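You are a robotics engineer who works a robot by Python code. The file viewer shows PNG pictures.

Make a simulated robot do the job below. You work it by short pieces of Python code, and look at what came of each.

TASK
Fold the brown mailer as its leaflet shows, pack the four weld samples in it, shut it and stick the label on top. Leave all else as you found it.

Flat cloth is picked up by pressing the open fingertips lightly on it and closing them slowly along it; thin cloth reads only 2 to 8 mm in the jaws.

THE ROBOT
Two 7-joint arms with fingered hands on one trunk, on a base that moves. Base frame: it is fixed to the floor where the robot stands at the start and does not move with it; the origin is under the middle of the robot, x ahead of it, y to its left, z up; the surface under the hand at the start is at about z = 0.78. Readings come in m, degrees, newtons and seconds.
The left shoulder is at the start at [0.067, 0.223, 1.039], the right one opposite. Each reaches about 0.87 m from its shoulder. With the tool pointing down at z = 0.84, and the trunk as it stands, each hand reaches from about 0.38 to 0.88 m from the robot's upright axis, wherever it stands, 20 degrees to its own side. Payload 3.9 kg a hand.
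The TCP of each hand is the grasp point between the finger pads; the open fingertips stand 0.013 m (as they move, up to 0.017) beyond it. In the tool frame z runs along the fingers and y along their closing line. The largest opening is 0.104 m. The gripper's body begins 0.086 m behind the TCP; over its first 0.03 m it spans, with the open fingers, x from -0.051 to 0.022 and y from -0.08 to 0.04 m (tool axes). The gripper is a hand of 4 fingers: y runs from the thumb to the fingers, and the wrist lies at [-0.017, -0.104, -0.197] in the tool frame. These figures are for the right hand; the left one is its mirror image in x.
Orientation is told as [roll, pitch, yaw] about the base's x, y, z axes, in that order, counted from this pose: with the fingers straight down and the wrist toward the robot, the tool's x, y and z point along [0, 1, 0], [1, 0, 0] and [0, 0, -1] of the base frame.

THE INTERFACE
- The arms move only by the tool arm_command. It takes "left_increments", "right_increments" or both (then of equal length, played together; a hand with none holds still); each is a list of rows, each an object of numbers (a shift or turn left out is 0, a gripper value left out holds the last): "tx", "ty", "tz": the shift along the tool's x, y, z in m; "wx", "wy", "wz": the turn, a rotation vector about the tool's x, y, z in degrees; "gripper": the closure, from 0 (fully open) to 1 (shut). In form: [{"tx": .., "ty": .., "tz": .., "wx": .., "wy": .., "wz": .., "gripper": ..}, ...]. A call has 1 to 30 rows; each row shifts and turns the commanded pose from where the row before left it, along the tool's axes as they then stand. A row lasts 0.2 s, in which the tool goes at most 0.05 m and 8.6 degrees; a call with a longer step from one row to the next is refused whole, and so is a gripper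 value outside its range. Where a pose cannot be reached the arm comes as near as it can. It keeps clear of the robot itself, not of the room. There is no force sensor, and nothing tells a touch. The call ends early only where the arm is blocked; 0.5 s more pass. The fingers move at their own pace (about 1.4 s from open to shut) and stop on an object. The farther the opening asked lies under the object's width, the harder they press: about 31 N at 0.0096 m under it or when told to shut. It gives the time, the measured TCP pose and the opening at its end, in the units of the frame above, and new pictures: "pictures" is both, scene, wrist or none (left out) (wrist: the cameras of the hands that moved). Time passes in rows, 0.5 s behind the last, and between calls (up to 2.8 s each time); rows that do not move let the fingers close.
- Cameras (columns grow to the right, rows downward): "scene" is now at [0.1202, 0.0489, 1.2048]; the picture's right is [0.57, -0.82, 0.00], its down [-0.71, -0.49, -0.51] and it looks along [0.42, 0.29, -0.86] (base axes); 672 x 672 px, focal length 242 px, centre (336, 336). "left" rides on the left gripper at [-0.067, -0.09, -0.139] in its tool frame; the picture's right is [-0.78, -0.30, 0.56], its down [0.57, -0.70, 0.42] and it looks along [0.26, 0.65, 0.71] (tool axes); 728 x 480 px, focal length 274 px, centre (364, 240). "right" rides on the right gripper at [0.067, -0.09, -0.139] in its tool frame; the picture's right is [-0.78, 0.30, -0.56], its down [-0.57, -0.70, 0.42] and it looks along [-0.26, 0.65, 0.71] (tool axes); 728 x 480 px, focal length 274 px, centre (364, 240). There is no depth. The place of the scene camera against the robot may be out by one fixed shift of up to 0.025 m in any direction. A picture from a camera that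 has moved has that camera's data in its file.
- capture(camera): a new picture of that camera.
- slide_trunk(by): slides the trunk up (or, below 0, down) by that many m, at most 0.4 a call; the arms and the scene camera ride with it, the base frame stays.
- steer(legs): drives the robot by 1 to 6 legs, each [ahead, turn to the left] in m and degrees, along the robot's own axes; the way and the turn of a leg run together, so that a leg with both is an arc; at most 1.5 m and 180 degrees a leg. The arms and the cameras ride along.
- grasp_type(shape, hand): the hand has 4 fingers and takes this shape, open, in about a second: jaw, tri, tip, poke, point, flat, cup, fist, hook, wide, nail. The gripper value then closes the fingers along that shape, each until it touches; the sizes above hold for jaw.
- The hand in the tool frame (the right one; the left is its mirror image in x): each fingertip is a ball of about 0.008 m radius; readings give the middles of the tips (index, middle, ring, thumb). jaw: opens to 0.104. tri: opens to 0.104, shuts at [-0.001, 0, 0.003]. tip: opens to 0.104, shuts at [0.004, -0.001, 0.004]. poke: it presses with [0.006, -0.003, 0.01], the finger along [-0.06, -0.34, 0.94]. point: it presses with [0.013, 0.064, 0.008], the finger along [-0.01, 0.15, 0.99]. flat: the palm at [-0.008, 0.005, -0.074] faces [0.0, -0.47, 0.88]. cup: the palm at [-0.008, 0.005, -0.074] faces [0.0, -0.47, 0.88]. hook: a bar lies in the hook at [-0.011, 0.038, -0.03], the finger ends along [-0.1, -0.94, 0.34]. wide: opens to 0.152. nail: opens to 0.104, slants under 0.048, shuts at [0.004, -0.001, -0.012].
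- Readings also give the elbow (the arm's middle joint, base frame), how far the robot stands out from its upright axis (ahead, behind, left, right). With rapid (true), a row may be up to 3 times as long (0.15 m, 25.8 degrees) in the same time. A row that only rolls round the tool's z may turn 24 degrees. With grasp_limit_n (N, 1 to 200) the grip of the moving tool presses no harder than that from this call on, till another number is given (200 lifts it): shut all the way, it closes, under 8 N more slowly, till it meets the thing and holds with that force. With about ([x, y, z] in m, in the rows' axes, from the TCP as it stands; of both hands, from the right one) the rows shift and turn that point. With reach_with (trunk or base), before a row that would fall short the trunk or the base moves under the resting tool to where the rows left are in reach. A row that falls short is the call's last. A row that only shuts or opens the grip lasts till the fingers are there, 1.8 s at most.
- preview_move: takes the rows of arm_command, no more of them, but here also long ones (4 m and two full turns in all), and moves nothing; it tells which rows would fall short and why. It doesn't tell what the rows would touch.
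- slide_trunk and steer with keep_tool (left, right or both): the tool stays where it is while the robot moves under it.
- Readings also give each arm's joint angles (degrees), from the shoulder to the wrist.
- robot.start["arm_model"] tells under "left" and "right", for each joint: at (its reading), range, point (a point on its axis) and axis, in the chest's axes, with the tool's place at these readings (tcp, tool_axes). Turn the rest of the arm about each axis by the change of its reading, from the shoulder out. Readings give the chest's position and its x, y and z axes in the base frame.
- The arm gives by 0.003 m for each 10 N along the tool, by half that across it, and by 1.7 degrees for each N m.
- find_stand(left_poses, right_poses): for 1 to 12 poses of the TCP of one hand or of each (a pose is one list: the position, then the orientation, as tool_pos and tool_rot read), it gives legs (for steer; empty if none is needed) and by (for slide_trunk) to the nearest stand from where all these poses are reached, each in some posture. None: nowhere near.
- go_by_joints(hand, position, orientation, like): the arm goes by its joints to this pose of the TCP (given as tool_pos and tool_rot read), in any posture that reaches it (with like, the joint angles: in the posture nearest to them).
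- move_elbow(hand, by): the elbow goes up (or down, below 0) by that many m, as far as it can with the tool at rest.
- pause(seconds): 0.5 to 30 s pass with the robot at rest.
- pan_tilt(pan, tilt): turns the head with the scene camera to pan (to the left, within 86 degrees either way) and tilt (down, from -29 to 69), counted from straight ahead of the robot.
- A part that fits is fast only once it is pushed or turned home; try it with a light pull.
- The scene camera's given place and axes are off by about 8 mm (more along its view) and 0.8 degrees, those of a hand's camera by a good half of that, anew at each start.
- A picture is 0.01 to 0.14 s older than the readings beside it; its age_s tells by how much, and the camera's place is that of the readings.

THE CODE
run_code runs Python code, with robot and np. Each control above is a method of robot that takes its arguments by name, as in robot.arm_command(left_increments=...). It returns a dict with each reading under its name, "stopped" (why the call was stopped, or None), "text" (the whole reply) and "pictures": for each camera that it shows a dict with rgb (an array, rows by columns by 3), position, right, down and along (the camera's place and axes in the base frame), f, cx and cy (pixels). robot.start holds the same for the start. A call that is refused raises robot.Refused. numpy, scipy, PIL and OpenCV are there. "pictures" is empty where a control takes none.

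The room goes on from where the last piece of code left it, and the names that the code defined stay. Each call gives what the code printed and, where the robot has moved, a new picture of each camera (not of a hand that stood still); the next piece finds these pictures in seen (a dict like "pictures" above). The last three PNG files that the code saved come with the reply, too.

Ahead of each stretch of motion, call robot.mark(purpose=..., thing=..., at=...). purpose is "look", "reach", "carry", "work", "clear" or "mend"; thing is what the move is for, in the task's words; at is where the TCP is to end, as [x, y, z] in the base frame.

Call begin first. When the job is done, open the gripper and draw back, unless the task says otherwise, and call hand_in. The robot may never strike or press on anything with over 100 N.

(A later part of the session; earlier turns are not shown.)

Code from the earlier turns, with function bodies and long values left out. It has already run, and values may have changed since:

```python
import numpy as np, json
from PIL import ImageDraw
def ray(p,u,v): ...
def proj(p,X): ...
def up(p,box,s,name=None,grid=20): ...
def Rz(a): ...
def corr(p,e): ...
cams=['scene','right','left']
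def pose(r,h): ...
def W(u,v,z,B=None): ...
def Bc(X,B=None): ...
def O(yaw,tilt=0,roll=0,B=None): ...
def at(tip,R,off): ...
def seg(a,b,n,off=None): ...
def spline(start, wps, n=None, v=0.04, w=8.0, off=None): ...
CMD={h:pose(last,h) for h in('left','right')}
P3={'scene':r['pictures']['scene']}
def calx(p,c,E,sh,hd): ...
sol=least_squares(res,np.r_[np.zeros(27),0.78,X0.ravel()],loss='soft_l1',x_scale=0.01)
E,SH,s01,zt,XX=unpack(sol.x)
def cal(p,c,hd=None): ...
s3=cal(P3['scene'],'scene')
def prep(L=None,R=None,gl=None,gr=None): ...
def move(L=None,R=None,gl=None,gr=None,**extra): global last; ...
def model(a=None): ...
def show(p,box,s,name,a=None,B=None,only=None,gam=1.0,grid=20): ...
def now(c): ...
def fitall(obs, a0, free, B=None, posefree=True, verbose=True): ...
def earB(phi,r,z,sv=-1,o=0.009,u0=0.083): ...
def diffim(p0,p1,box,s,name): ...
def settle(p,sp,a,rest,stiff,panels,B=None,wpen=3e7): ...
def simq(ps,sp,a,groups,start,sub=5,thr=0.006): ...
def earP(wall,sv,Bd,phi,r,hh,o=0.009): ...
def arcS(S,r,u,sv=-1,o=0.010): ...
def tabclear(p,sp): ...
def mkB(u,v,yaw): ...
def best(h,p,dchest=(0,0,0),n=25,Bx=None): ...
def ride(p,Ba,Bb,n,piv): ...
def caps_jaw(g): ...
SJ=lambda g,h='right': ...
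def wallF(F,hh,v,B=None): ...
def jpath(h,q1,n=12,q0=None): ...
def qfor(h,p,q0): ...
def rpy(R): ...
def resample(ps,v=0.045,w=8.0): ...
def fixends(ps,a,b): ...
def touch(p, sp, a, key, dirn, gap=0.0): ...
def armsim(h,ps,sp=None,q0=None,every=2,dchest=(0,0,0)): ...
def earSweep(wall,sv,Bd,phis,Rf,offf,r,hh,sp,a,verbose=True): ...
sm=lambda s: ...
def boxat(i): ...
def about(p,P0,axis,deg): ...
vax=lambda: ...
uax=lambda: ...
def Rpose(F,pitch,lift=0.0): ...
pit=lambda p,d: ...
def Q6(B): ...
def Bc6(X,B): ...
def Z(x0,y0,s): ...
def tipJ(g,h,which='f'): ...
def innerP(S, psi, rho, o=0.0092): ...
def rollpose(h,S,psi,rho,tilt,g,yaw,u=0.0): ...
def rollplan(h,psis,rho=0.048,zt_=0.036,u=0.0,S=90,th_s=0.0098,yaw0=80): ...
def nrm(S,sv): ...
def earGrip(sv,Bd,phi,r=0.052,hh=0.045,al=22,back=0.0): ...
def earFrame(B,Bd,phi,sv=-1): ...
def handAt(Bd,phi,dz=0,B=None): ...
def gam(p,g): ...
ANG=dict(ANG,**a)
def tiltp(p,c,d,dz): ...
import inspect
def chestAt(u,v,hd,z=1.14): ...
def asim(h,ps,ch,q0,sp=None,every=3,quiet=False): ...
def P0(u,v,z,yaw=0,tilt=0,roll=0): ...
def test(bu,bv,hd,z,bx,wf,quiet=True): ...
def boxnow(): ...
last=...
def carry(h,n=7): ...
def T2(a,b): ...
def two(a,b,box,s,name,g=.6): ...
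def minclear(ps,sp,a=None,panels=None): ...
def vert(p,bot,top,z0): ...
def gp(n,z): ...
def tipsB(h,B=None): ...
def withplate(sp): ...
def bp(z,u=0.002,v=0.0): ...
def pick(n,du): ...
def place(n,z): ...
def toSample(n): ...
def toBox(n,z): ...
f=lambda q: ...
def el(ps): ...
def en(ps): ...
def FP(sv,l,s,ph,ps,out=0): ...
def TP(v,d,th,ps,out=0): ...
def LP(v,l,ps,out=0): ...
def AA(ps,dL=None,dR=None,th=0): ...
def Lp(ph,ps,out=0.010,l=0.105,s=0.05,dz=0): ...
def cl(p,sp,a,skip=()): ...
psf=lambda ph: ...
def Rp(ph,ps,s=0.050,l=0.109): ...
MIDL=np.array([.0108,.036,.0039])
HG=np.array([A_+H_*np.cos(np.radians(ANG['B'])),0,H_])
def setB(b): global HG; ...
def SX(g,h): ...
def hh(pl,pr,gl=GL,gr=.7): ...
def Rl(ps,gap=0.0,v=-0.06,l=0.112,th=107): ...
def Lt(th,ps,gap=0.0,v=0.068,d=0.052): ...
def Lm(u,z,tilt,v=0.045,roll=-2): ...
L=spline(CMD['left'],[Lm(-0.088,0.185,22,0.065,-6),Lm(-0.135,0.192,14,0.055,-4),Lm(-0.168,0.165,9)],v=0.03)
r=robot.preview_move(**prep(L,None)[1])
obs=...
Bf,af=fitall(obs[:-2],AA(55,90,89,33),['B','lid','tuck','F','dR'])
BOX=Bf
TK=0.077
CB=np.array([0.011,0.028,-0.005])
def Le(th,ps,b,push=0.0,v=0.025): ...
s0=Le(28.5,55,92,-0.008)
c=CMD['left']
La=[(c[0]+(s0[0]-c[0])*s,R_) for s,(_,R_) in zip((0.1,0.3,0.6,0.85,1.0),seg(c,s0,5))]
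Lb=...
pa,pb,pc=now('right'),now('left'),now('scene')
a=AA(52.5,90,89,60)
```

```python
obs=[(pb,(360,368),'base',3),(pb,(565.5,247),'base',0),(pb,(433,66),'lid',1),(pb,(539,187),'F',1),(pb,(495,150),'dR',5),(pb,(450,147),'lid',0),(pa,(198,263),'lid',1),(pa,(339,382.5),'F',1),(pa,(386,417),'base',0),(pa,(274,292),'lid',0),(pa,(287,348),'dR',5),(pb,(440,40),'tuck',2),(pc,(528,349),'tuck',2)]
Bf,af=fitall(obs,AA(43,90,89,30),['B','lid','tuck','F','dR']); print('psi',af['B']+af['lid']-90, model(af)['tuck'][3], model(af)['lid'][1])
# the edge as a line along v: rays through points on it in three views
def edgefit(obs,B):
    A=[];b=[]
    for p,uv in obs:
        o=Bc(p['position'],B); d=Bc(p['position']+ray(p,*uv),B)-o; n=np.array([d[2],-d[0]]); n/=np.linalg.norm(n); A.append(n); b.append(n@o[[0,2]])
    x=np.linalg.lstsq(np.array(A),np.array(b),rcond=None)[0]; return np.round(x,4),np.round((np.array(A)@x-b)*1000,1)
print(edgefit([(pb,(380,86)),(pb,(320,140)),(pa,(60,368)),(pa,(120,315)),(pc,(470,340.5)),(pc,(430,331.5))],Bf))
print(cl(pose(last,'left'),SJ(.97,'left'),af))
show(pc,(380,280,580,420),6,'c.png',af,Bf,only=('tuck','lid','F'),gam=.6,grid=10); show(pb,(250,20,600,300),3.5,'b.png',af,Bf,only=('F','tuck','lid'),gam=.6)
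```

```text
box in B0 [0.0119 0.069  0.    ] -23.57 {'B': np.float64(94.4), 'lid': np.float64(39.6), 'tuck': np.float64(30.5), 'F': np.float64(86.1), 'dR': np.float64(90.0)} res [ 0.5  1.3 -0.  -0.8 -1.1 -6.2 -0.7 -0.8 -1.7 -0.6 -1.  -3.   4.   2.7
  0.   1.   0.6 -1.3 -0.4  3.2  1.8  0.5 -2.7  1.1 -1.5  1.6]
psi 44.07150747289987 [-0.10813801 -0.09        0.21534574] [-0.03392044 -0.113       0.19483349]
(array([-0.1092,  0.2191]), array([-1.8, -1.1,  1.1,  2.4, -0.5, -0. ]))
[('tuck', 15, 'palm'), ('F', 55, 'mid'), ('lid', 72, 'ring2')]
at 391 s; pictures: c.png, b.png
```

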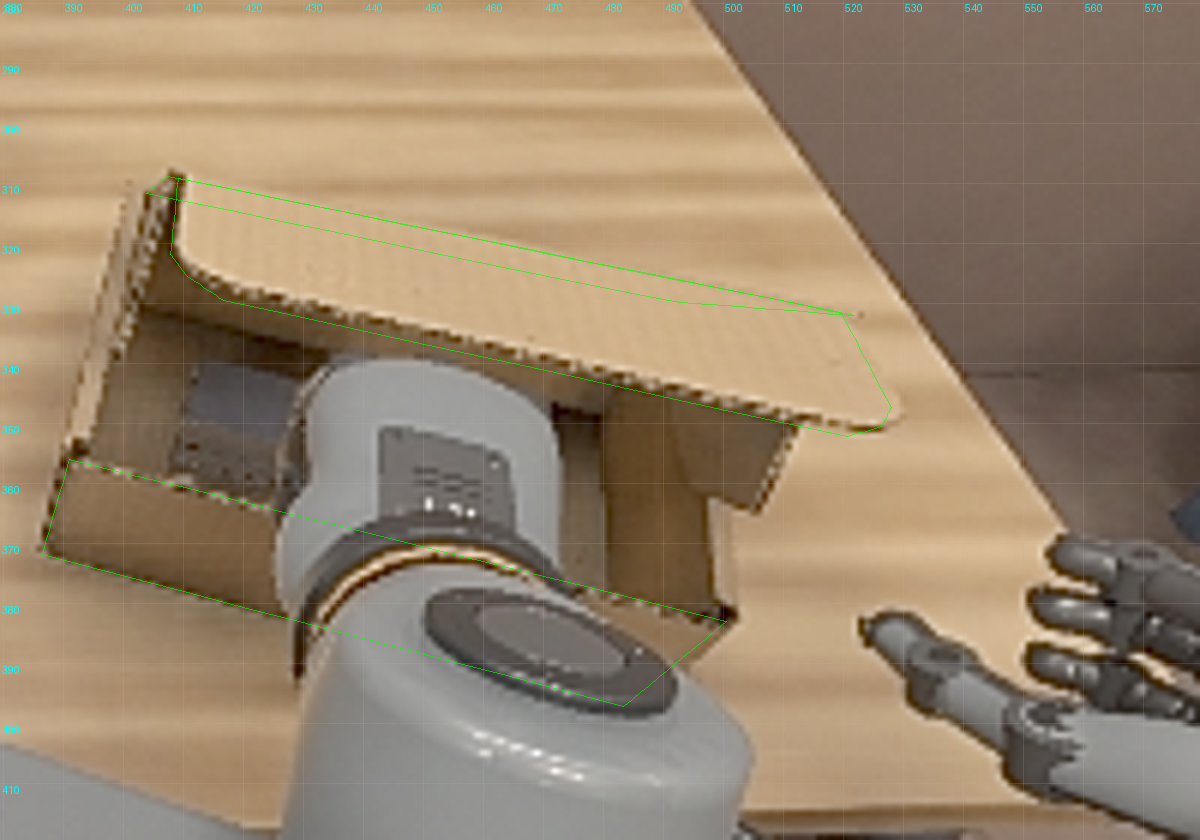

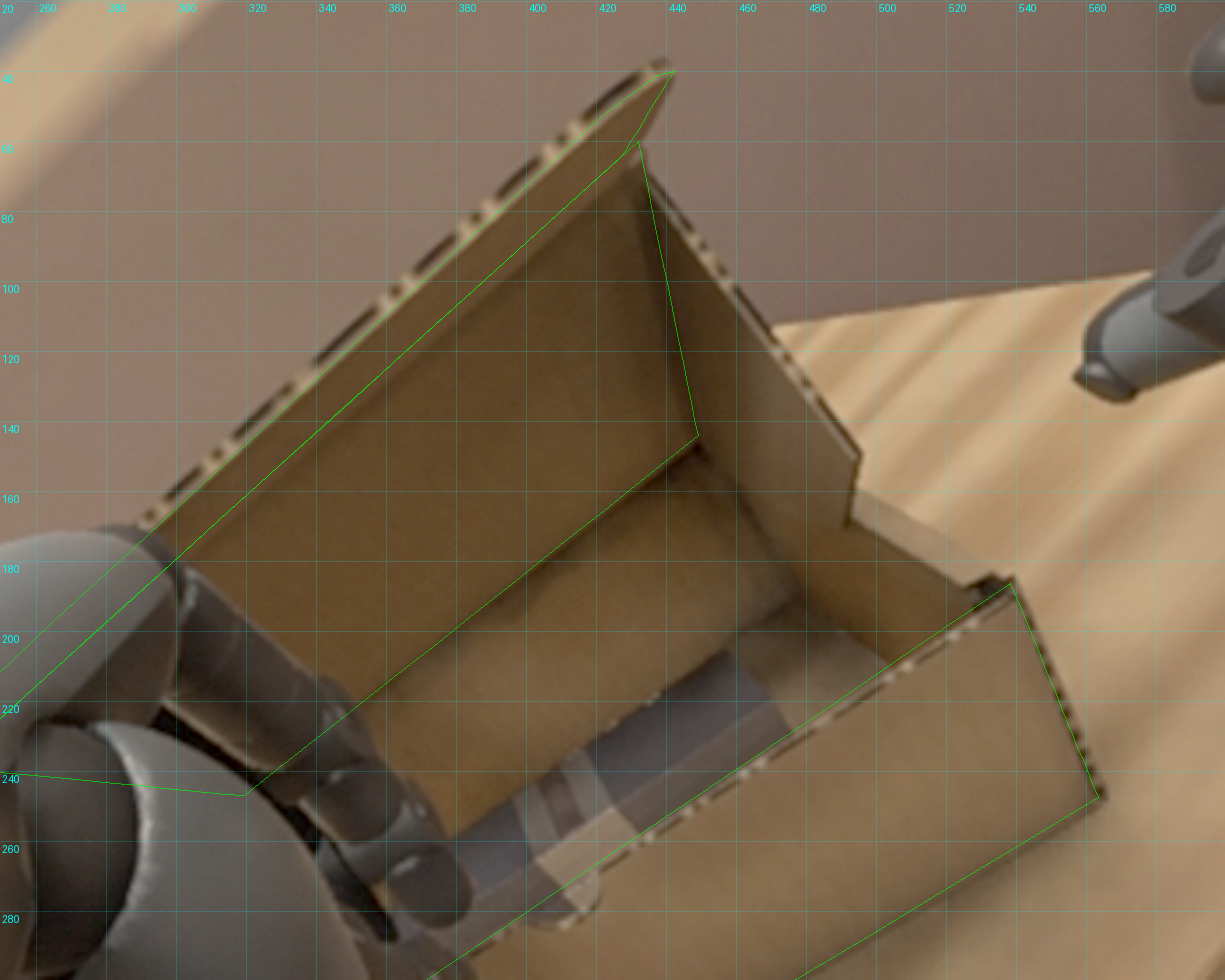

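```python
BOX=mkB(0.012,0.069,-23.9); setB(94); E0=np.array([-0.108,0.03,0.2175])
GV=np.array([0,0,0.005]); RG_=O(0,70,0)
e0=at(W(*E0),RG_,GV); s0=(e0[0]-0.016*RG_[:,2],RG_)
c=CMD['left']
L=spline(c,[(W(-0.152,0.02,0.165),O(0,38,0)),(W(-0.148,0.028,0.215),O(0,62,0)),s0],v=0.03,w=8)
a=AA(44,90,90,30.5); print([cl(p,SJ(.85,'left'),a)[0] for p in L]); print([hh(p,pose(last,'right'),gl=.85,gr=.5)[0] for p in L])
def Lg(th,ps,b,push=0.0,v=0.03,tilt=70):
    setB(b); P=TP(v,TK,th,ps,0.001); d=W(*(HG+[0,v,0]))-P; d/=np.linalg.norm(d)
    return at(P+d*push,O(0,tilt,0),GV)
Lf=[Lg(th,np.interp(th,[30,103],[44,50]),np.interp(th,[30,55],[94,89]),0.003) for th in np.linspace(36,103,10)]
armsim('left',L+Lf,every=3)
r=robot.preview_move(**prep(L+Lf,None)[1]); print(r['text'].split('\n')[0])
```

```text
[('tuck', 21, 'mid1'), ('tuck', 21, 'ring2'), ('tuck', 23, 'ring2'), ('tuck', 24, 'idx'), ('tuck', 22, 'mid'), ('tuck', 23, 'mid'), ('tuck', 16, 'th')]
[73, 75, 76, 79, 81, 82, 84]
left 0 [44, 24, -80, 120, -16, -103, 90] err 0.0 margin 12 wrist [-0.27  0.23  0.28] leaf 203
left 3 [49, 26, -91, 119, -38, -107, 96] err 0.0 margin 8 wrist [-0.31  0.26  0.24] leaf 199
left 6 [55, 28, -97, 111, -54, -108, 102] err 0.0 margin 7 wrist [-0.29  0.25  0.19] leaf 195
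left 9 [53, 27, -98, 103, -54, -105, 108] err 0.0 margin 10 wrist [-0.27  0.25  0.15] leaf 196
left 12 [51, 25, -100, 97, -55, -104, 112] err 0.0 margin 11 wrist [-0.26  0.24  0.12] leaf 199
left 15 [50, 24, -101, 90, -54, -102, 117] err 0.0 margin 13 wrist [-0.25  0.23  0.09] leaf 201
left 16 [50, 23, -101, 88, -54, -101, 119] err 0.0 margin 14 wrist [-0.24  0.23  0.09] leaf 201
every row is in reach
at 391 s; pictures: scene
```

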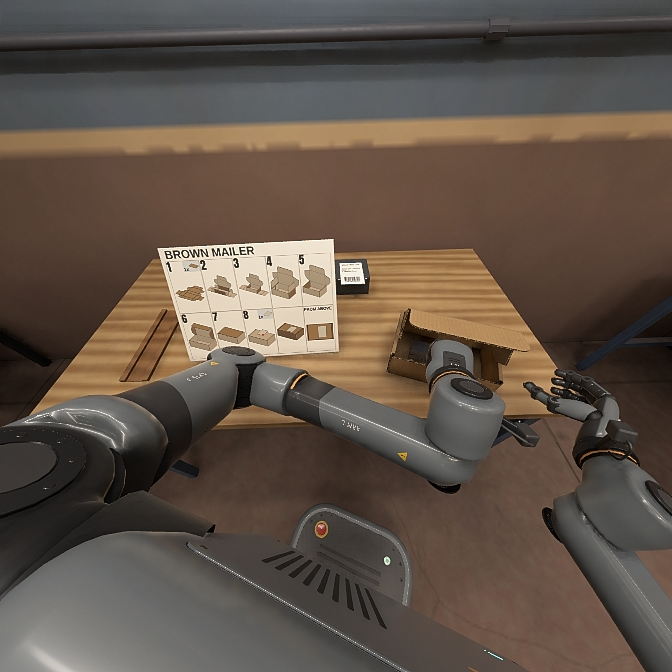

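```python
robot.mark(purpose="mend",thing="brown mailer's tuck flap",at=[float(x) for x in L[-1][0]])
move(L,None,gl=0.84)
pa,pb,pc=now('right'),now('left'),now('scene'); setB(94); a=AA(44,90,90,30.5)
show(pb,(250,150,600,420),3.6,'b.png',a,BOX,only=('F','tuck','lid'),gam=.6); show(pc,(380,280,580,420),6,'c.png',a,BOX,only=('tuck',),gam=.6,grid=10)
```

```text
t 393.0 stopped None
  >> left joints allow a turn about the tool's z of: [220.0, -70.0]
left err mm [-1.7 -1.6 -0.5] deg 0.5 w 0.0167 q [ 43.  27. -88. 110. -64. -99.  95.]
   tips(box mm) [[-120, 21, 237], [-119, 39, 238], [-124, 60, 239], [-133, 28, 207]] tool [[-7.8, 15.7, 4.4], [10.6, 15.9, 4.8], [31.7, 15.2, 0.5], [-0.6, -17.5, 2.7]]
right err mm [ 1.  -0.9 -2.3] deg 0.1 w 0.0509 q [-23.  44. -19. 127. -32. -36. 145.]
   tips(box mm) [[-71, -200, 143], [-78, -205, 123], [-88, -211, 105], [-114, -145, 133]] tool [[10.7, 34.6, 3.8], [-11.4, 34.4, 3.8], [-31.9, 34.5, 0.2], [-0.2, -34.9, 3.3]]
at 393 s; pictures: scene, left, b.png, c.png
```

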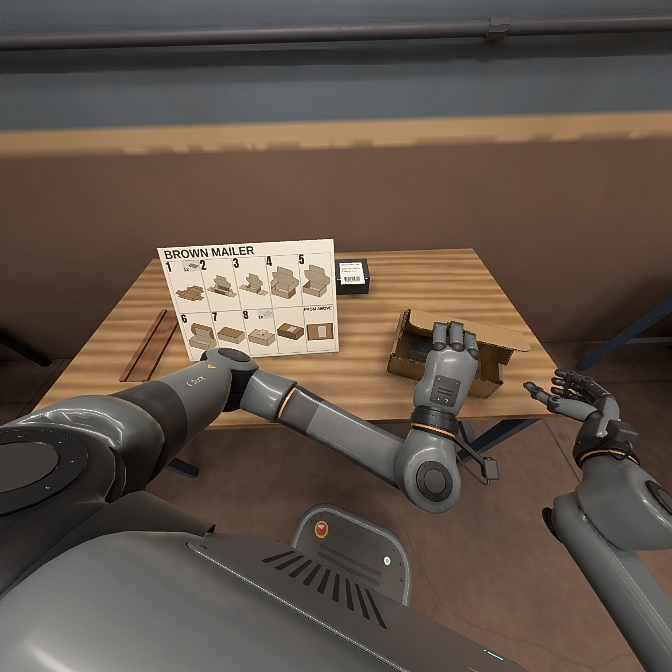

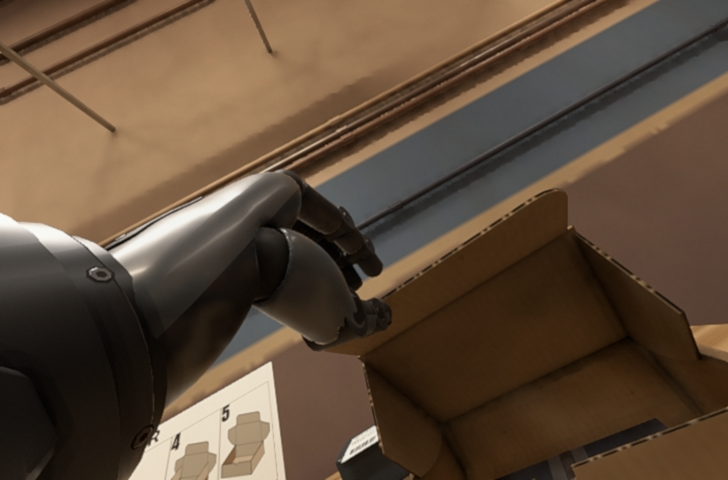

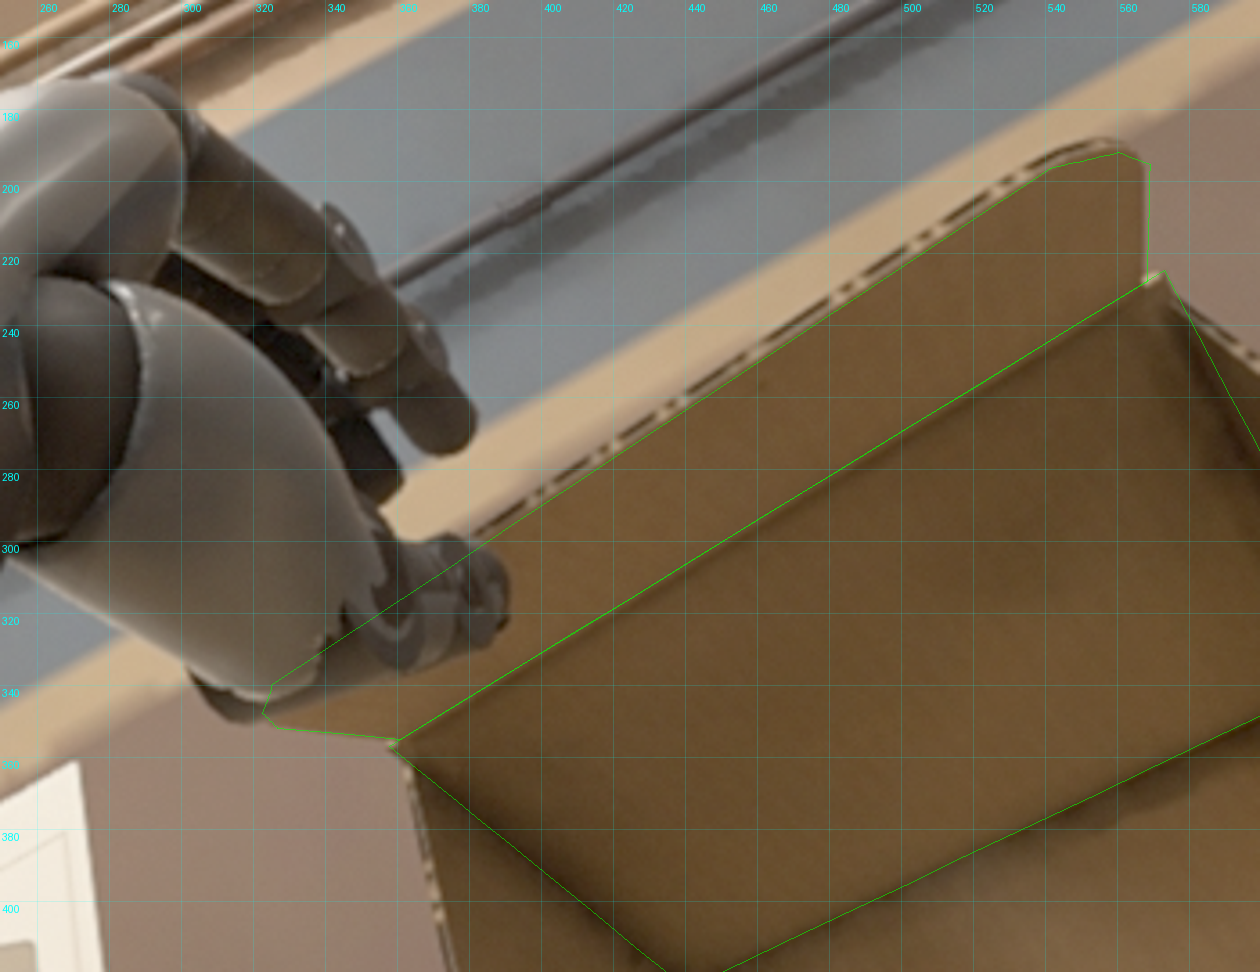

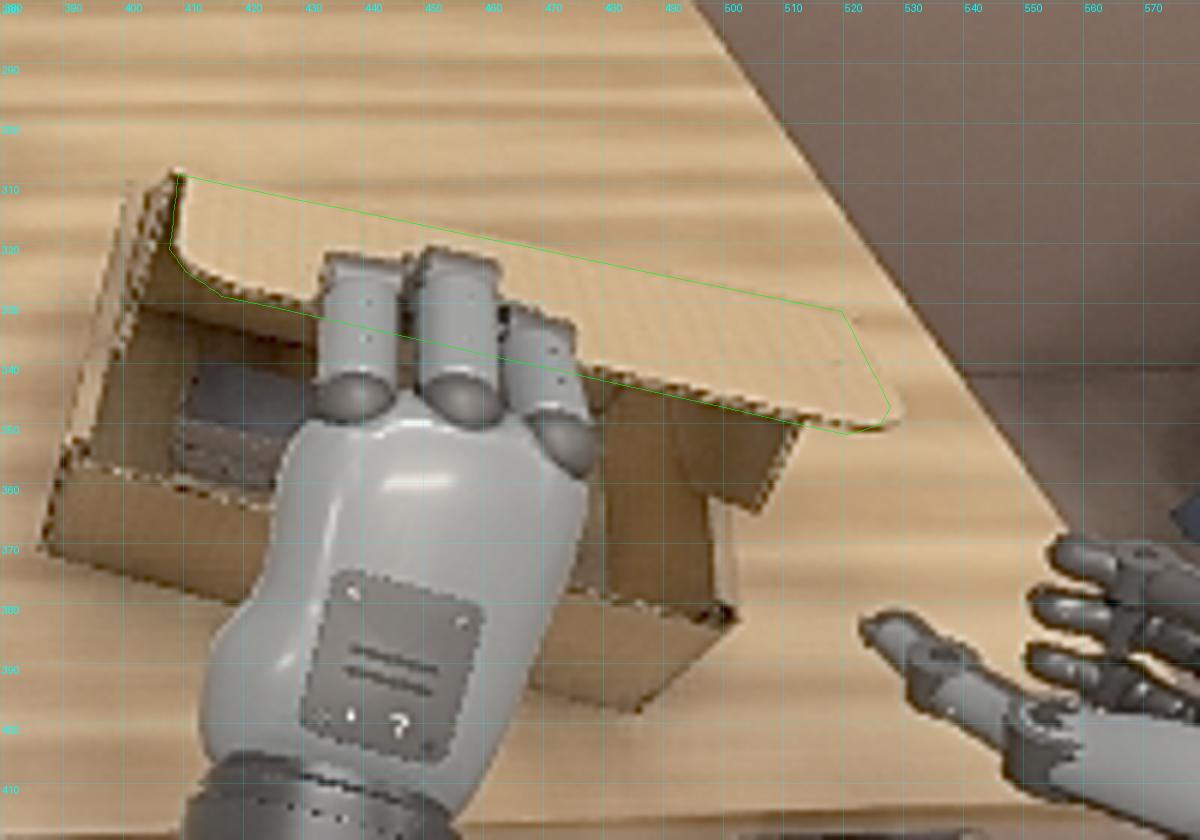

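```python
E,res=edgefit([(pb,(420,273.5)),(pb,(480,233.5)),(pa,(60,368)),(pa,(120,315)),(pc,(490,343.5)),(pc,(425,329))],BOX); print(E,res)
e0=at(W(E[0]+0.0015,0.03,E[1]+0.0005),RG_,np.array([0,-0.0005,0.002]))
print(np.round(Bc(e0[0]),4),np.round(Bc(CMD['left'][0]),4))
robot.mark(purpose="mend",thing="brown mailer's tuck flap",at=[float(x) for x in e0[0]])
move(seg(CMD['left'],e0,2)+[e0,e0],None,gl=[.84,.86,.9,1.0],grasp_limit_n=9)
pb=now('left'); show(pb,(280,200,500,380),5.5,'b.png',a,BOX,only=('tuck',),gam=.6)
```

```text
[-0.1052  0.2185] [-0.7 -0.7  0.4  1.8 -0.7 -0.4]
[-0.1054  0.03    0.2202] [-0.1277  0.03    0.2247]
t 395.6 stopped None
  >> left joints allow a turn about the tool's z of: [220.0, -70.0]
left err mm [-2.7 -2.  -1. ] deg 0.2 w 0.0021 q [ 43.  27. -86. 107. -63. -96.  98.]
   tips(box mm) [[-103, 21, 225], [-103, 40, 225], [-105, 58, 224], [-109, 27, 210]] tool [[-6.9, 7.2, 3.2], [11.8, 7.5, 3.2], [29.8, 5.7, 1.0], [-0.6, -8.7, 2.0]]
right err mm [ 0.7 -1.  -2.1] deg 0.1 w 0.0509 q [-23.  44. -19. 127. -32. -36. 145.]
   tips(box mm) [[-71, -200, 143], [-78, -205, 123], [-88, -212, 106], [-114, -145, 133]] tool [[10.7, 34.6, 3.8], [-11.4, 34.4, 3.8], [-31.9, 34.5, 0.2], [-0.2, -34.9, 3.3]]
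Traceback (most recent call last):
  File "code193", line 7, in <module>
    pb=now('left'); show(pb,(280,200,500,380),5.5,'b.png',a,BOX,only=('tuck',),gam=.6)
  File "code24", line 2, in now
    def now(c): return cal(robot.capture(camera=c)['pictures'][c],c)
                       ~~~^^^^^^^^^^^^^^^^^^^^^^^^^^^^^^^^^^^^^^^^^^
  File "code18", line 37, in cal
    def cal(p,c,hd=None): return calx(p,c,E,SH,last['robot x, y, heading'][2] if hd is None else hd)
                                 ~~~~^^^^^^^^^^^^^^^^^^^^^^^^^^^^^^^^^^^^^^^^^^^^^^^^^^^^^^^^^^^^^^^
  File "code18", line 12, in calx
    q=corr(p,E[c])
             ~^^^
IndexError: only integers, slices (`:`), ellipsis (`...`), numpy.newaxis (`None`) and integer or boolean arrays are valid indices
at 396 s; pictures: scene, left
```

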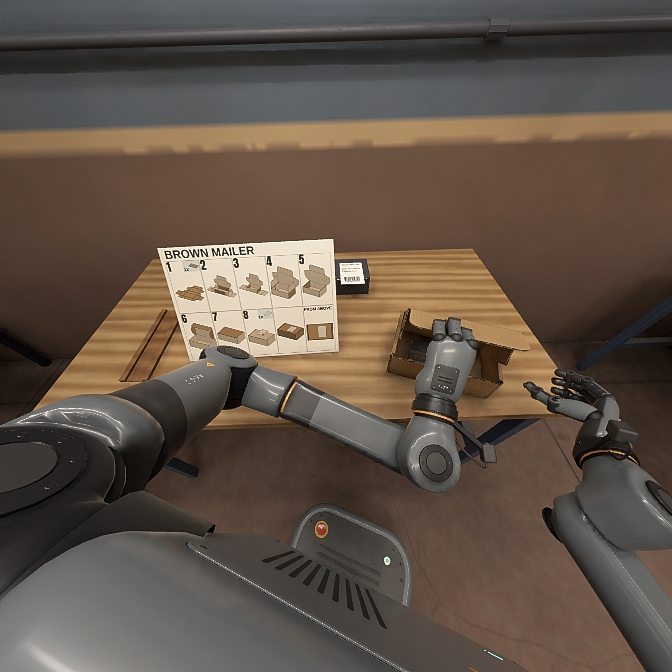

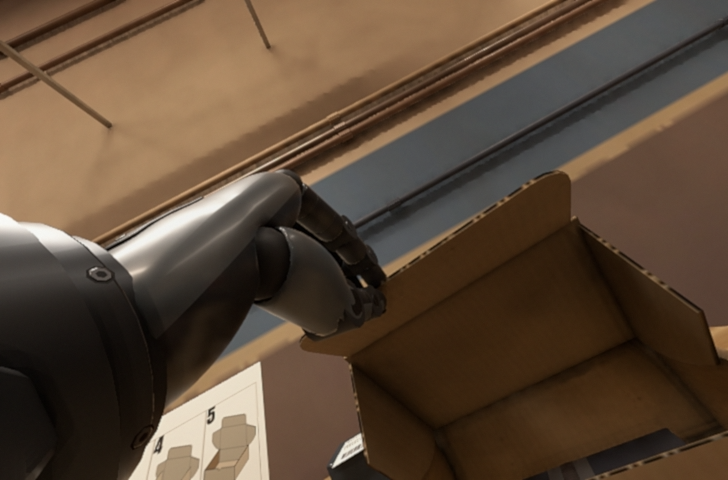

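```python
EDGE=E
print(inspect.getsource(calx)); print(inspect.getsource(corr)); print('SH',SH)
print(pb.keys())
for k,v in list(globals().items()):
    if isinstance(v,dict) and any(x in v for x in('scene',)) and not k.startswith('_'):
        print(k,{a:(type(b).__name__, np.shape(b) if not isinstance(b,dict) else '') for a,b in v.items()})
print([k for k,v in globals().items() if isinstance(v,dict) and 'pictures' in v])
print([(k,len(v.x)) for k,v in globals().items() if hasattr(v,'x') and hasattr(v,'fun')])
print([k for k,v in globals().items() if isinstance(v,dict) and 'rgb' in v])
```

```text
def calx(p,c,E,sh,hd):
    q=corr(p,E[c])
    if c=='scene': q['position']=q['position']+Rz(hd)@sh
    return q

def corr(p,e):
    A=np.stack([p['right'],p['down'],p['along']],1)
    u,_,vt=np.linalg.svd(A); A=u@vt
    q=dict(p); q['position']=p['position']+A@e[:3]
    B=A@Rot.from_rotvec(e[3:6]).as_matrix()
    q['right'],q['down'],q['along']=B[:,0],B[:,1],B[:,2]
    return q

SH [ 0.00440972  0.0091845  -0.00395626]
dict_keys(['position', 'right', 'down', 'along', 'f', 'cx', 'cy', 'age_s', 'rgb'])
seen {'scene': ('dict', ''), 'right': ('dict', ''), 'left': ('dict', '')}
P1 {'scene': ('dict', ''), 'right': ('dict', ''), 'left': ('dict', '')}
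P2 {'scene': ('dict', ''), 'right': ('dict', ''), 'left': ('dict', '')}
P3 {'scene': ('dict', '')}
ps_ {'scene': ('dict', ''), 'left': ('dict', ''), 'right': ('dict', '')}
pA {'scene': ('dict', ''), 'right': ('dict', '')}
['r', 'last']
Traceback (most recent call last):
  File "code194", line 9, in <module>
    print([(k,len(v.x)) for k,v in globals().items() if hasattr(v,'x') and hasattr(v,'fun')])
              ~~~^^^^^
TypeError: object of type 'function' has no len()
at 396 s; pictures: none, as the robot has not moved
```

```python
G=dict(globals())
print([(k,np.shape(v['x'])) for k,v in G.items() if isinstance(v,dict) and 'x' in v and 'fun' in v])
pics={}
for k,v in G.items():
    if isinstance(v,dict) and 'rgb' in v: pics[k]=v
    elif isinstance(v,dict):
        for a_,b_ in v.items():
            if isinstance(b_,dict) and 'rgb' in b_: pics[k+'.'+str(a_)]=b_
    elif isinstance(v,(list,tuple)):
        for i,b_ in enumerate(v):
            if isinstance(b_,dict) and 'rgb' in b_: pics[k+'[%d]'%i]=b_
            elif isinstance(b_,(list,tuple)) and len(b_) and isinstance(b_[0],dict) and 'rgb' in b_[0]: pics[k+'[%d][0]'%i]=b_[0]
print(len(pics))
grp={}
for k,v in pics.items(): grp.setdefault(id(v['rgb']),{}).setdefault(tuple(np.round(v['position'],5)),k)
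print([list(g.values()) for g in grp.values() if len(g)>1])
print([(k,v.shape) for k,v in G.items() if isinstance(v,np.ndarray) and v.ndim==1 and v.size>=6 and v.size<200])
import linecache
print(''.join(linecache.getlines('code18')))
```

```text
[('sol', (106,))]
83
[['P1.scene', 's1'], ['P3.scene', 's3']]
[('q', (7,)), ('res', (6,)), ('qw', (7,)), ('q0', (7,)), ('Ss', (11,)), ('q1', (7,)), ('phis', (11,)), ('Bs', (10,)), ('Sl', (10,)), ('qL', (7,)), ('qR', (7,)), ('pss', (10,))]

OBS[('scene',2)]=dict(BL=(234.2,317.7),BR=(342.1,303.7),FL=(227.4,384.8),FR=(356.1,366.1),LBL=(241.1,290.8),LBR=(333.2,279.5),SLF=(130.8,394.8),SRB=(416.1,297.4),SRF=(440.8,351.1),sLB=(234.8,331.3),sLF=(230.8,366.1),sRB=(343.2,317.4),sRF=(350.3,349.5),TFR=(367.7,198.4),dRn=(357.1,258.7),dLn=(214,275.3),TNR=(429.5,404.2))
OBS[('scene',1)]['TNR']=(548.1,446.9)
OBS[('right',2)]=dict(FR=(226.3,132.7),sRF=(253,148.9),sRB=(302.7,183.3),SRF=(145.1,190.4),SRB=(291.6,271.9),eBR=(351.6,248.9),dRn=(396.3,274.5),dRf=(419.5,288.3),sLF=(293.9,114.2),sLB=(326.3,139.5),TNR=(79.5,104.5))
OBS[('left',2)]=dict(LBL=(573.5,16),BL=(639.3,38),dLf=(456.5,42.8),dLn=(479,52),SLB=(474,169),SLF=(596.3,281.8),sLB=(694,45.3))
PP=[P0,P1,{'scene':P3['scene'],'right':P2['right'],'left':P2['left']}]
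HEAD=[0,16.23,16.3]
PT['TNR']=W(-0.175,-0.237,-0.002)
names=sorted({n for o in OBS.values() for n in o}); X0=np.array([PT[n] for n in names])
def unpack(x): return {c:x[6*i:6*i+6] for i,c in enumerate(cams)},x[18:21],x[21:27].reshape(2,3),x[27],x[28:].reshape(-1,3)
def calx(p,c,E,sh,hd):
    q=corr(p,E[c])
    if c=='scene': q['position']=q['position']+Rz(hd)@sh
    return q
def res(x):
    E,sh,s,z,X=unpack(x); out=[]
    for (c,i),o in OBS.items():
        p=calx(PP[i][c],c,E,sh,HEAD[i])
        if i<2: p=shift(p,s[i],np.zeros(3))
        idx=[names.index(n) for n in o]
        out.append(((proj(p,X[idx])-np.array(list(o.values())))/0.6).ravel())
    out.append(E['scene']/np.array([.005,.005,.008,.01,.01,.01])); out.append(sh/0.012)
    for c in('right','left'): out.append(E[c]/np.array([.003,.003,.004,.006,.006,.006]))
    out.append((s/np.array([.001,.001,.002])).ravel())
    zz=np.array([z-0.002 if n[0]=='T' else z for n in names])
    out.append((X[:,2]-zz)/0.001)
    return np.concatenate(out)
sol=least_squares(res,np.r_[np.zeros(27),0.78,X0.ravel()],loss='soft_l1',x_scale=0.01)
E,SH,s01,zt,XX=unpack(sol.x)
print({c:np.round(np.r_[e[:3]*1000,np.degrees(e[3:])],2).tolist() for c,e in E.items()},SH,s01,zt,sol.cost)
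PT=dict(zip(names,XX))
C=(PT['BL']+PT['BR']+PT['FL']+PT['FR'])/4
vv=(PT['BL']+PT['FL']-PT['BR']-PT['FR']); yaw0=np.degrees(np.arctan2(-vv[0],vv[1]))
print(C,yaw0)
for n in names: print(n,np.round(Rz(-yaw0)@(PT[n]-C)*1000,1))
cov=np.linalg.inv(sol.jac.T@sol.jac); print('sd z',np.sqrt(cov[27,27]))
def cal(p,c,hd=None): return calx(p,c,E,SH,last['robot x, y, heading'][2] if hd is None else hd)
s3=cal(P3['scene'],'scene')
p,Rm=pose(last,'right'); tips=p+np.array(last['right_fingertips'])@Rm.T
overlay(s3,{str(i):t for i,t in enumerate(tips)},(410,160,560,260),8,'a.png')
at 396 s; pictures: none, as the robot has not moved
```

```python
print(sol.x[18:21],SH,cams)
E={c:sol.x[6*i:6*i+6].copy() for i,c in enumerate(cams)}; E_SAVE=dict(E)
print(np.abs(cal(P3['scene'],'scene',16.3)['position']-s3['position']).max())
pb=now('left'); show(pb,(280,200,500,380),5.5,'b.png',AA(44,90,90,30.5),BOX,only=('tuck',),gam=.6)
```

```text
[ 0.00440972  0.0091845  -0.00395626] [ 0.00440972  0.0091845  -0.00395626] ['scene', 'right', 'left']
0.0
at 396 s; pictures: b.png
```

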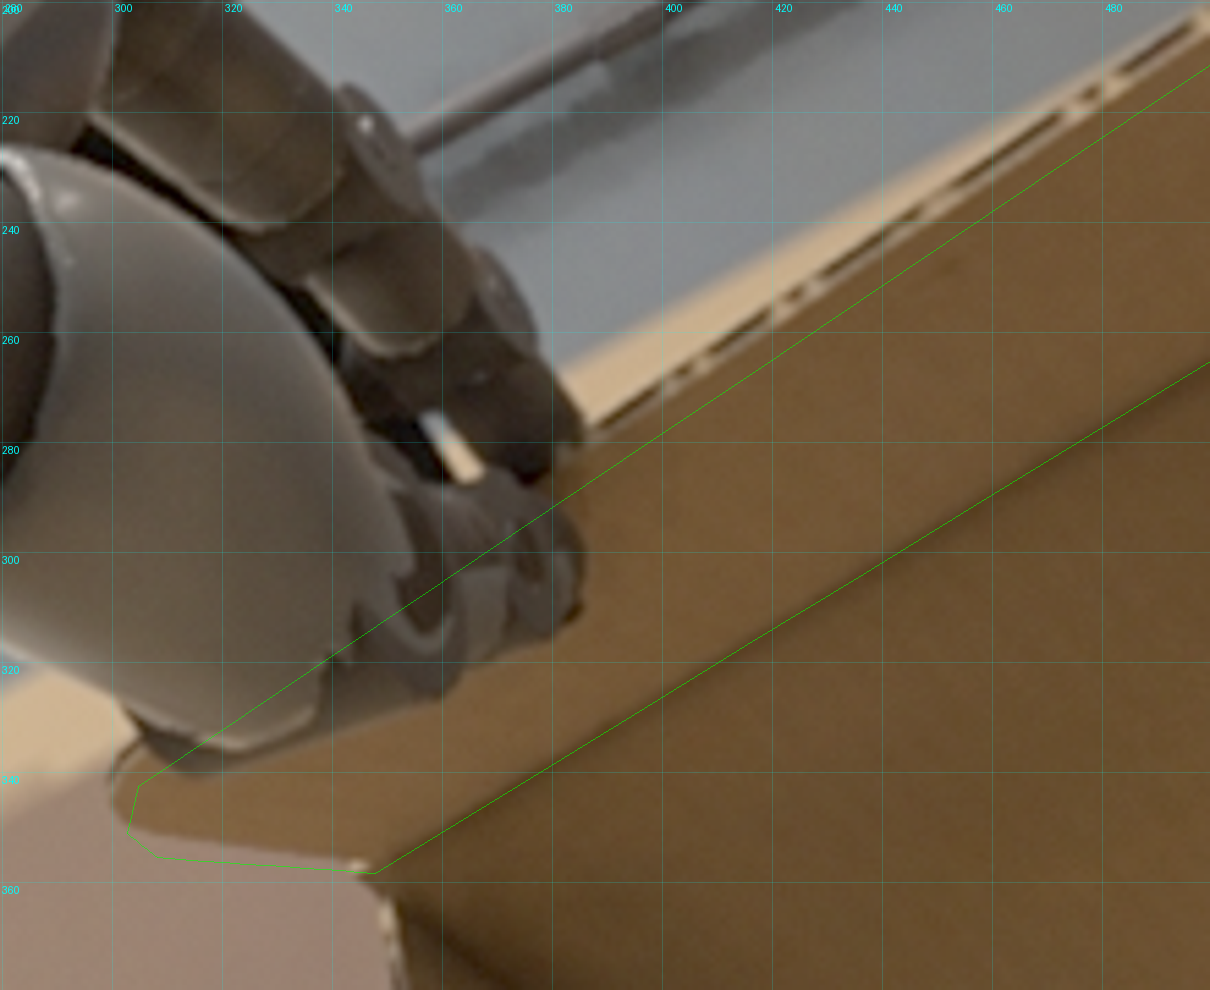

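```python
pa2,pc2=now('right'),now('scene')
two(pa,pa2,(0,240,300,440),2.6,'a.png'); two(pc,pc2,(440,310,540,370),8,'c.png')
pl=pose(last,'left')
for uv in [(400,269.5),(440,242.5),(480,217)]:
    o=pl[1].T@(pb['position']-pl[0]); d=pl[1].T@ray(pb,*uv)
    print([np.round((o+d*(z-o[2])/d[2])*1000,1).tolist() for z in (0.0,0.005,0.010)])
```

```text
[[-25.9, 1.2, 0.0], [-24.5, 4.4, 5.0], [-23.1, 7.6, 10.0]]
[[-55.8, 1.1, 0.0], [-55.5, 4.3, 5.0], [-55.1, 7.5, 10.0]]
[[-82.5, 0.1, 0.0], [-83.0, 3.3, 5.0], [-83.6, 6.5, 10.0]]
at 396 s; pictures: a.png, c.png
```

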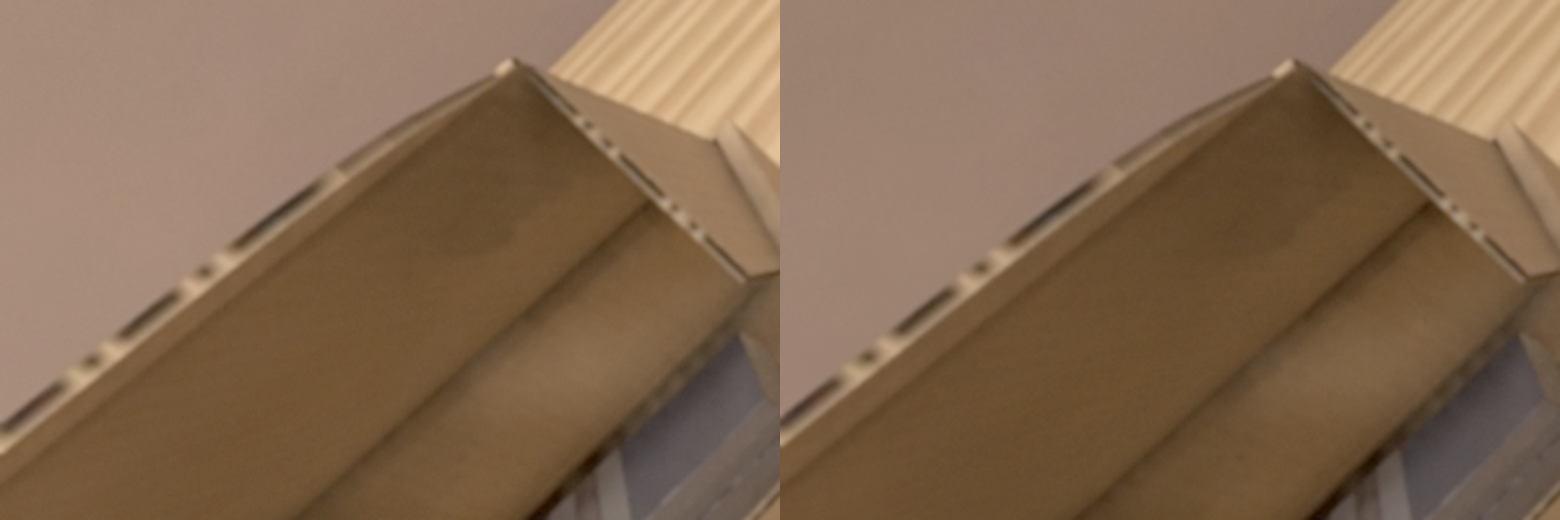

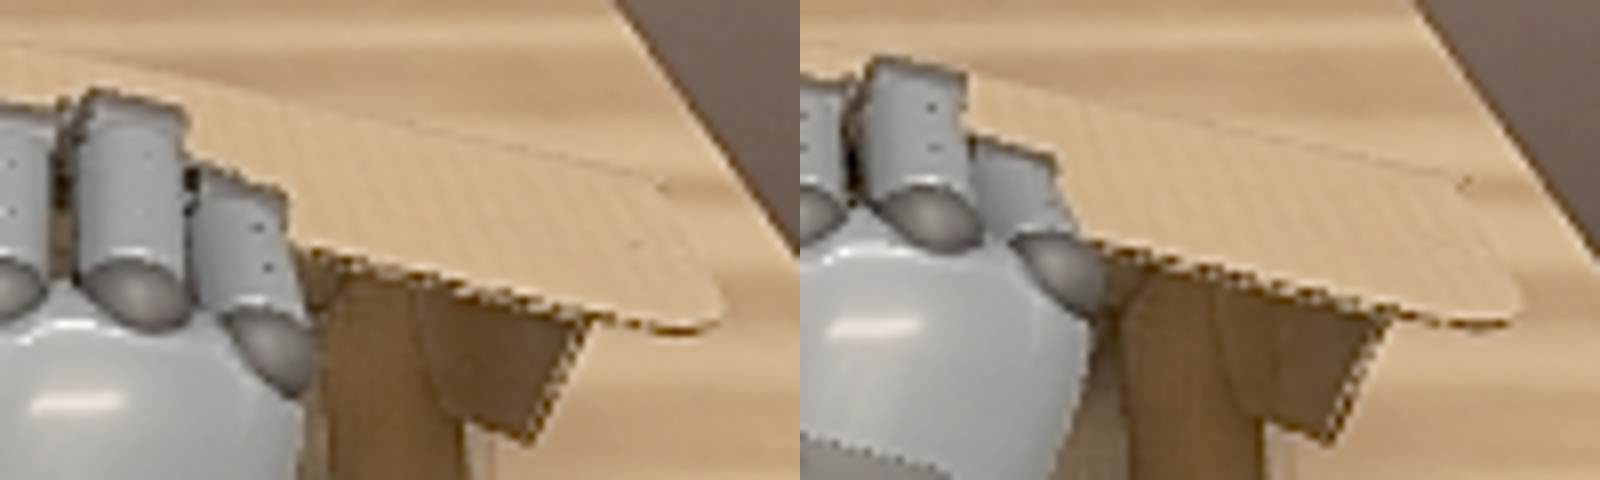

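```python
ims=[now('left')['rgb'].astype(float) for _ in range(5)]
q=dict(pb); q['rgb']=np.clip(255*(np.mean(ims,0)/255*2.2)**.6,0,255).astype(np.uint8)
im=up(q,(340,245,420,325),14,None,grid=0); d=ImageDraw.Draw(im)
for t in np.array(last['left_fingertips']):
    x,y=(proj(pb,pl[0]+pl[1]@t)+.5-[340,245])*14; rr=274*0.008/((pl[0]+pl[1]@t-pb['position'])@pb['along'])*14; d.ellipse([x-rr,y-rr,x+rr,y+rr],outline=(0,255,0))
im.save('a.png')
```

```text
at 396 s; pictures: a.png
```

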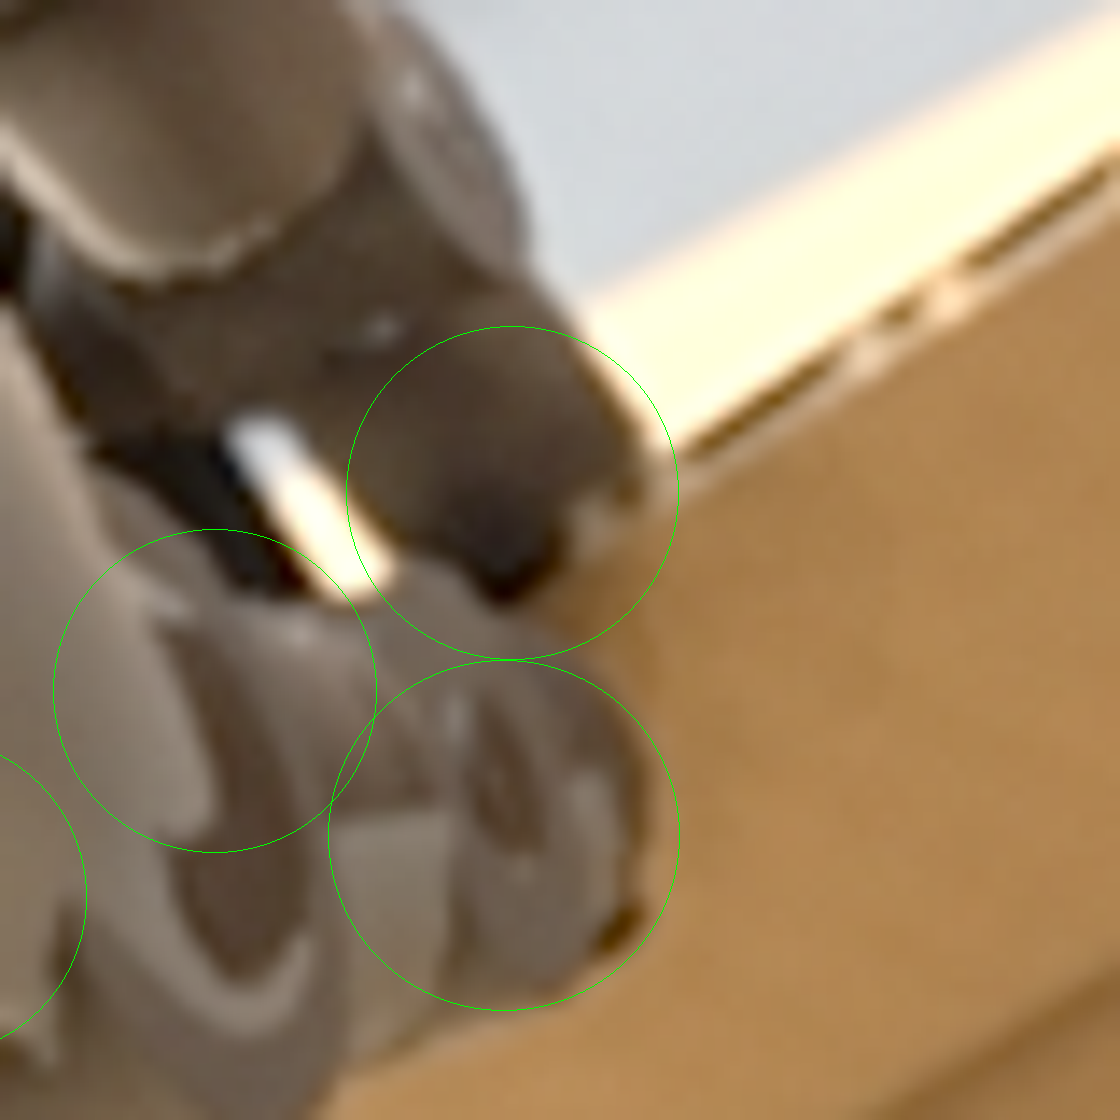

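```python
def Lg(th,ps,b,push=0.0,v=0.03,tilt=70):
    setB(b); P=TP(v,TK-0.002,th,ps,0.001); d=W(*(HG+[0,v,0]))-P; d/=np.linalg.norm(d)
    return at(P+d*push,O(0,tilt,0),np.array([0,0,0.003]))
g0=Lg(30,43.5,93); DOFF=CMD['left'][0]-g0[0]; print(np.round(Rz(-BOX['yaw'])@DOFF*1000,1))
def Lh(th,ps=None):
    p=Lg(th,np.interp(th,[30,103],[43.5,49.5]) if ps is None else ps,np.interp(th,[30,55],[93,89]),np.interp(th,[30,45],[0,0.002]),tilt=np.interp(th,[30,60,85,103],[70,78,78,72])); return (p[0]+DOFF,p[1])
L=[Lh(th) for th in np.linspace(35,75,8)]
robot.mark(purpose="work",thing="brown mailer's tuck flap",at=[float(x) for x in L[-1][0]])
move(L,None)
pa,pb,pc=now('right'),now('left'),now('scene'); a=AA(47.2,90,89,75)
show(pa,(0,220,440,480),2.8,'a.png',a,BOX,only=('F','tuck','lid','dR'),gam=.6); show(pb,(250,100,720,440),2.6,'b.png',a,BOX,only=('F','tuck','lid'),gam=.6)
```

```text
[-0.2  0.   0.8]
t 397.6 stopped None
  >> left joints allow a turn about the tool's z of: [220.0, -80.0]
left err mm [-2.2 -0.3  1.3] deg 0.5 w 0.0005 q [ 41.  23. -92.  89. -72. -98. 112.]
   tips(box mm) [[-93, 23, 159], [-92, 41, 160], [-98, 59, 158], [-99, 30, 144]] tool [[-6.5, 7.9, 4.6], [11.0, 9.8, 5.8], [29.6, 6.6, 0.2], [-0.2, -7.7, 2.2]]
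right err mm [ 0.3  0.1 -0.7] deg 0.1 w 0.0509 q [-23.  44. -19. 127. -32. -36. 145.]
   tips(box mm) [[-71, -199, 144], [-79, -204, 124], [-88, -210, 107], [-114, -144, 135]] tool [[10.7, 34.6, 3.8], [-11.4, 34.4, 3.8], [-31.9, 34.5, 0.2], [-0.2, -34.9, 3.3]]
at 398 s; pictures: scene, left, a.png, b.png
```

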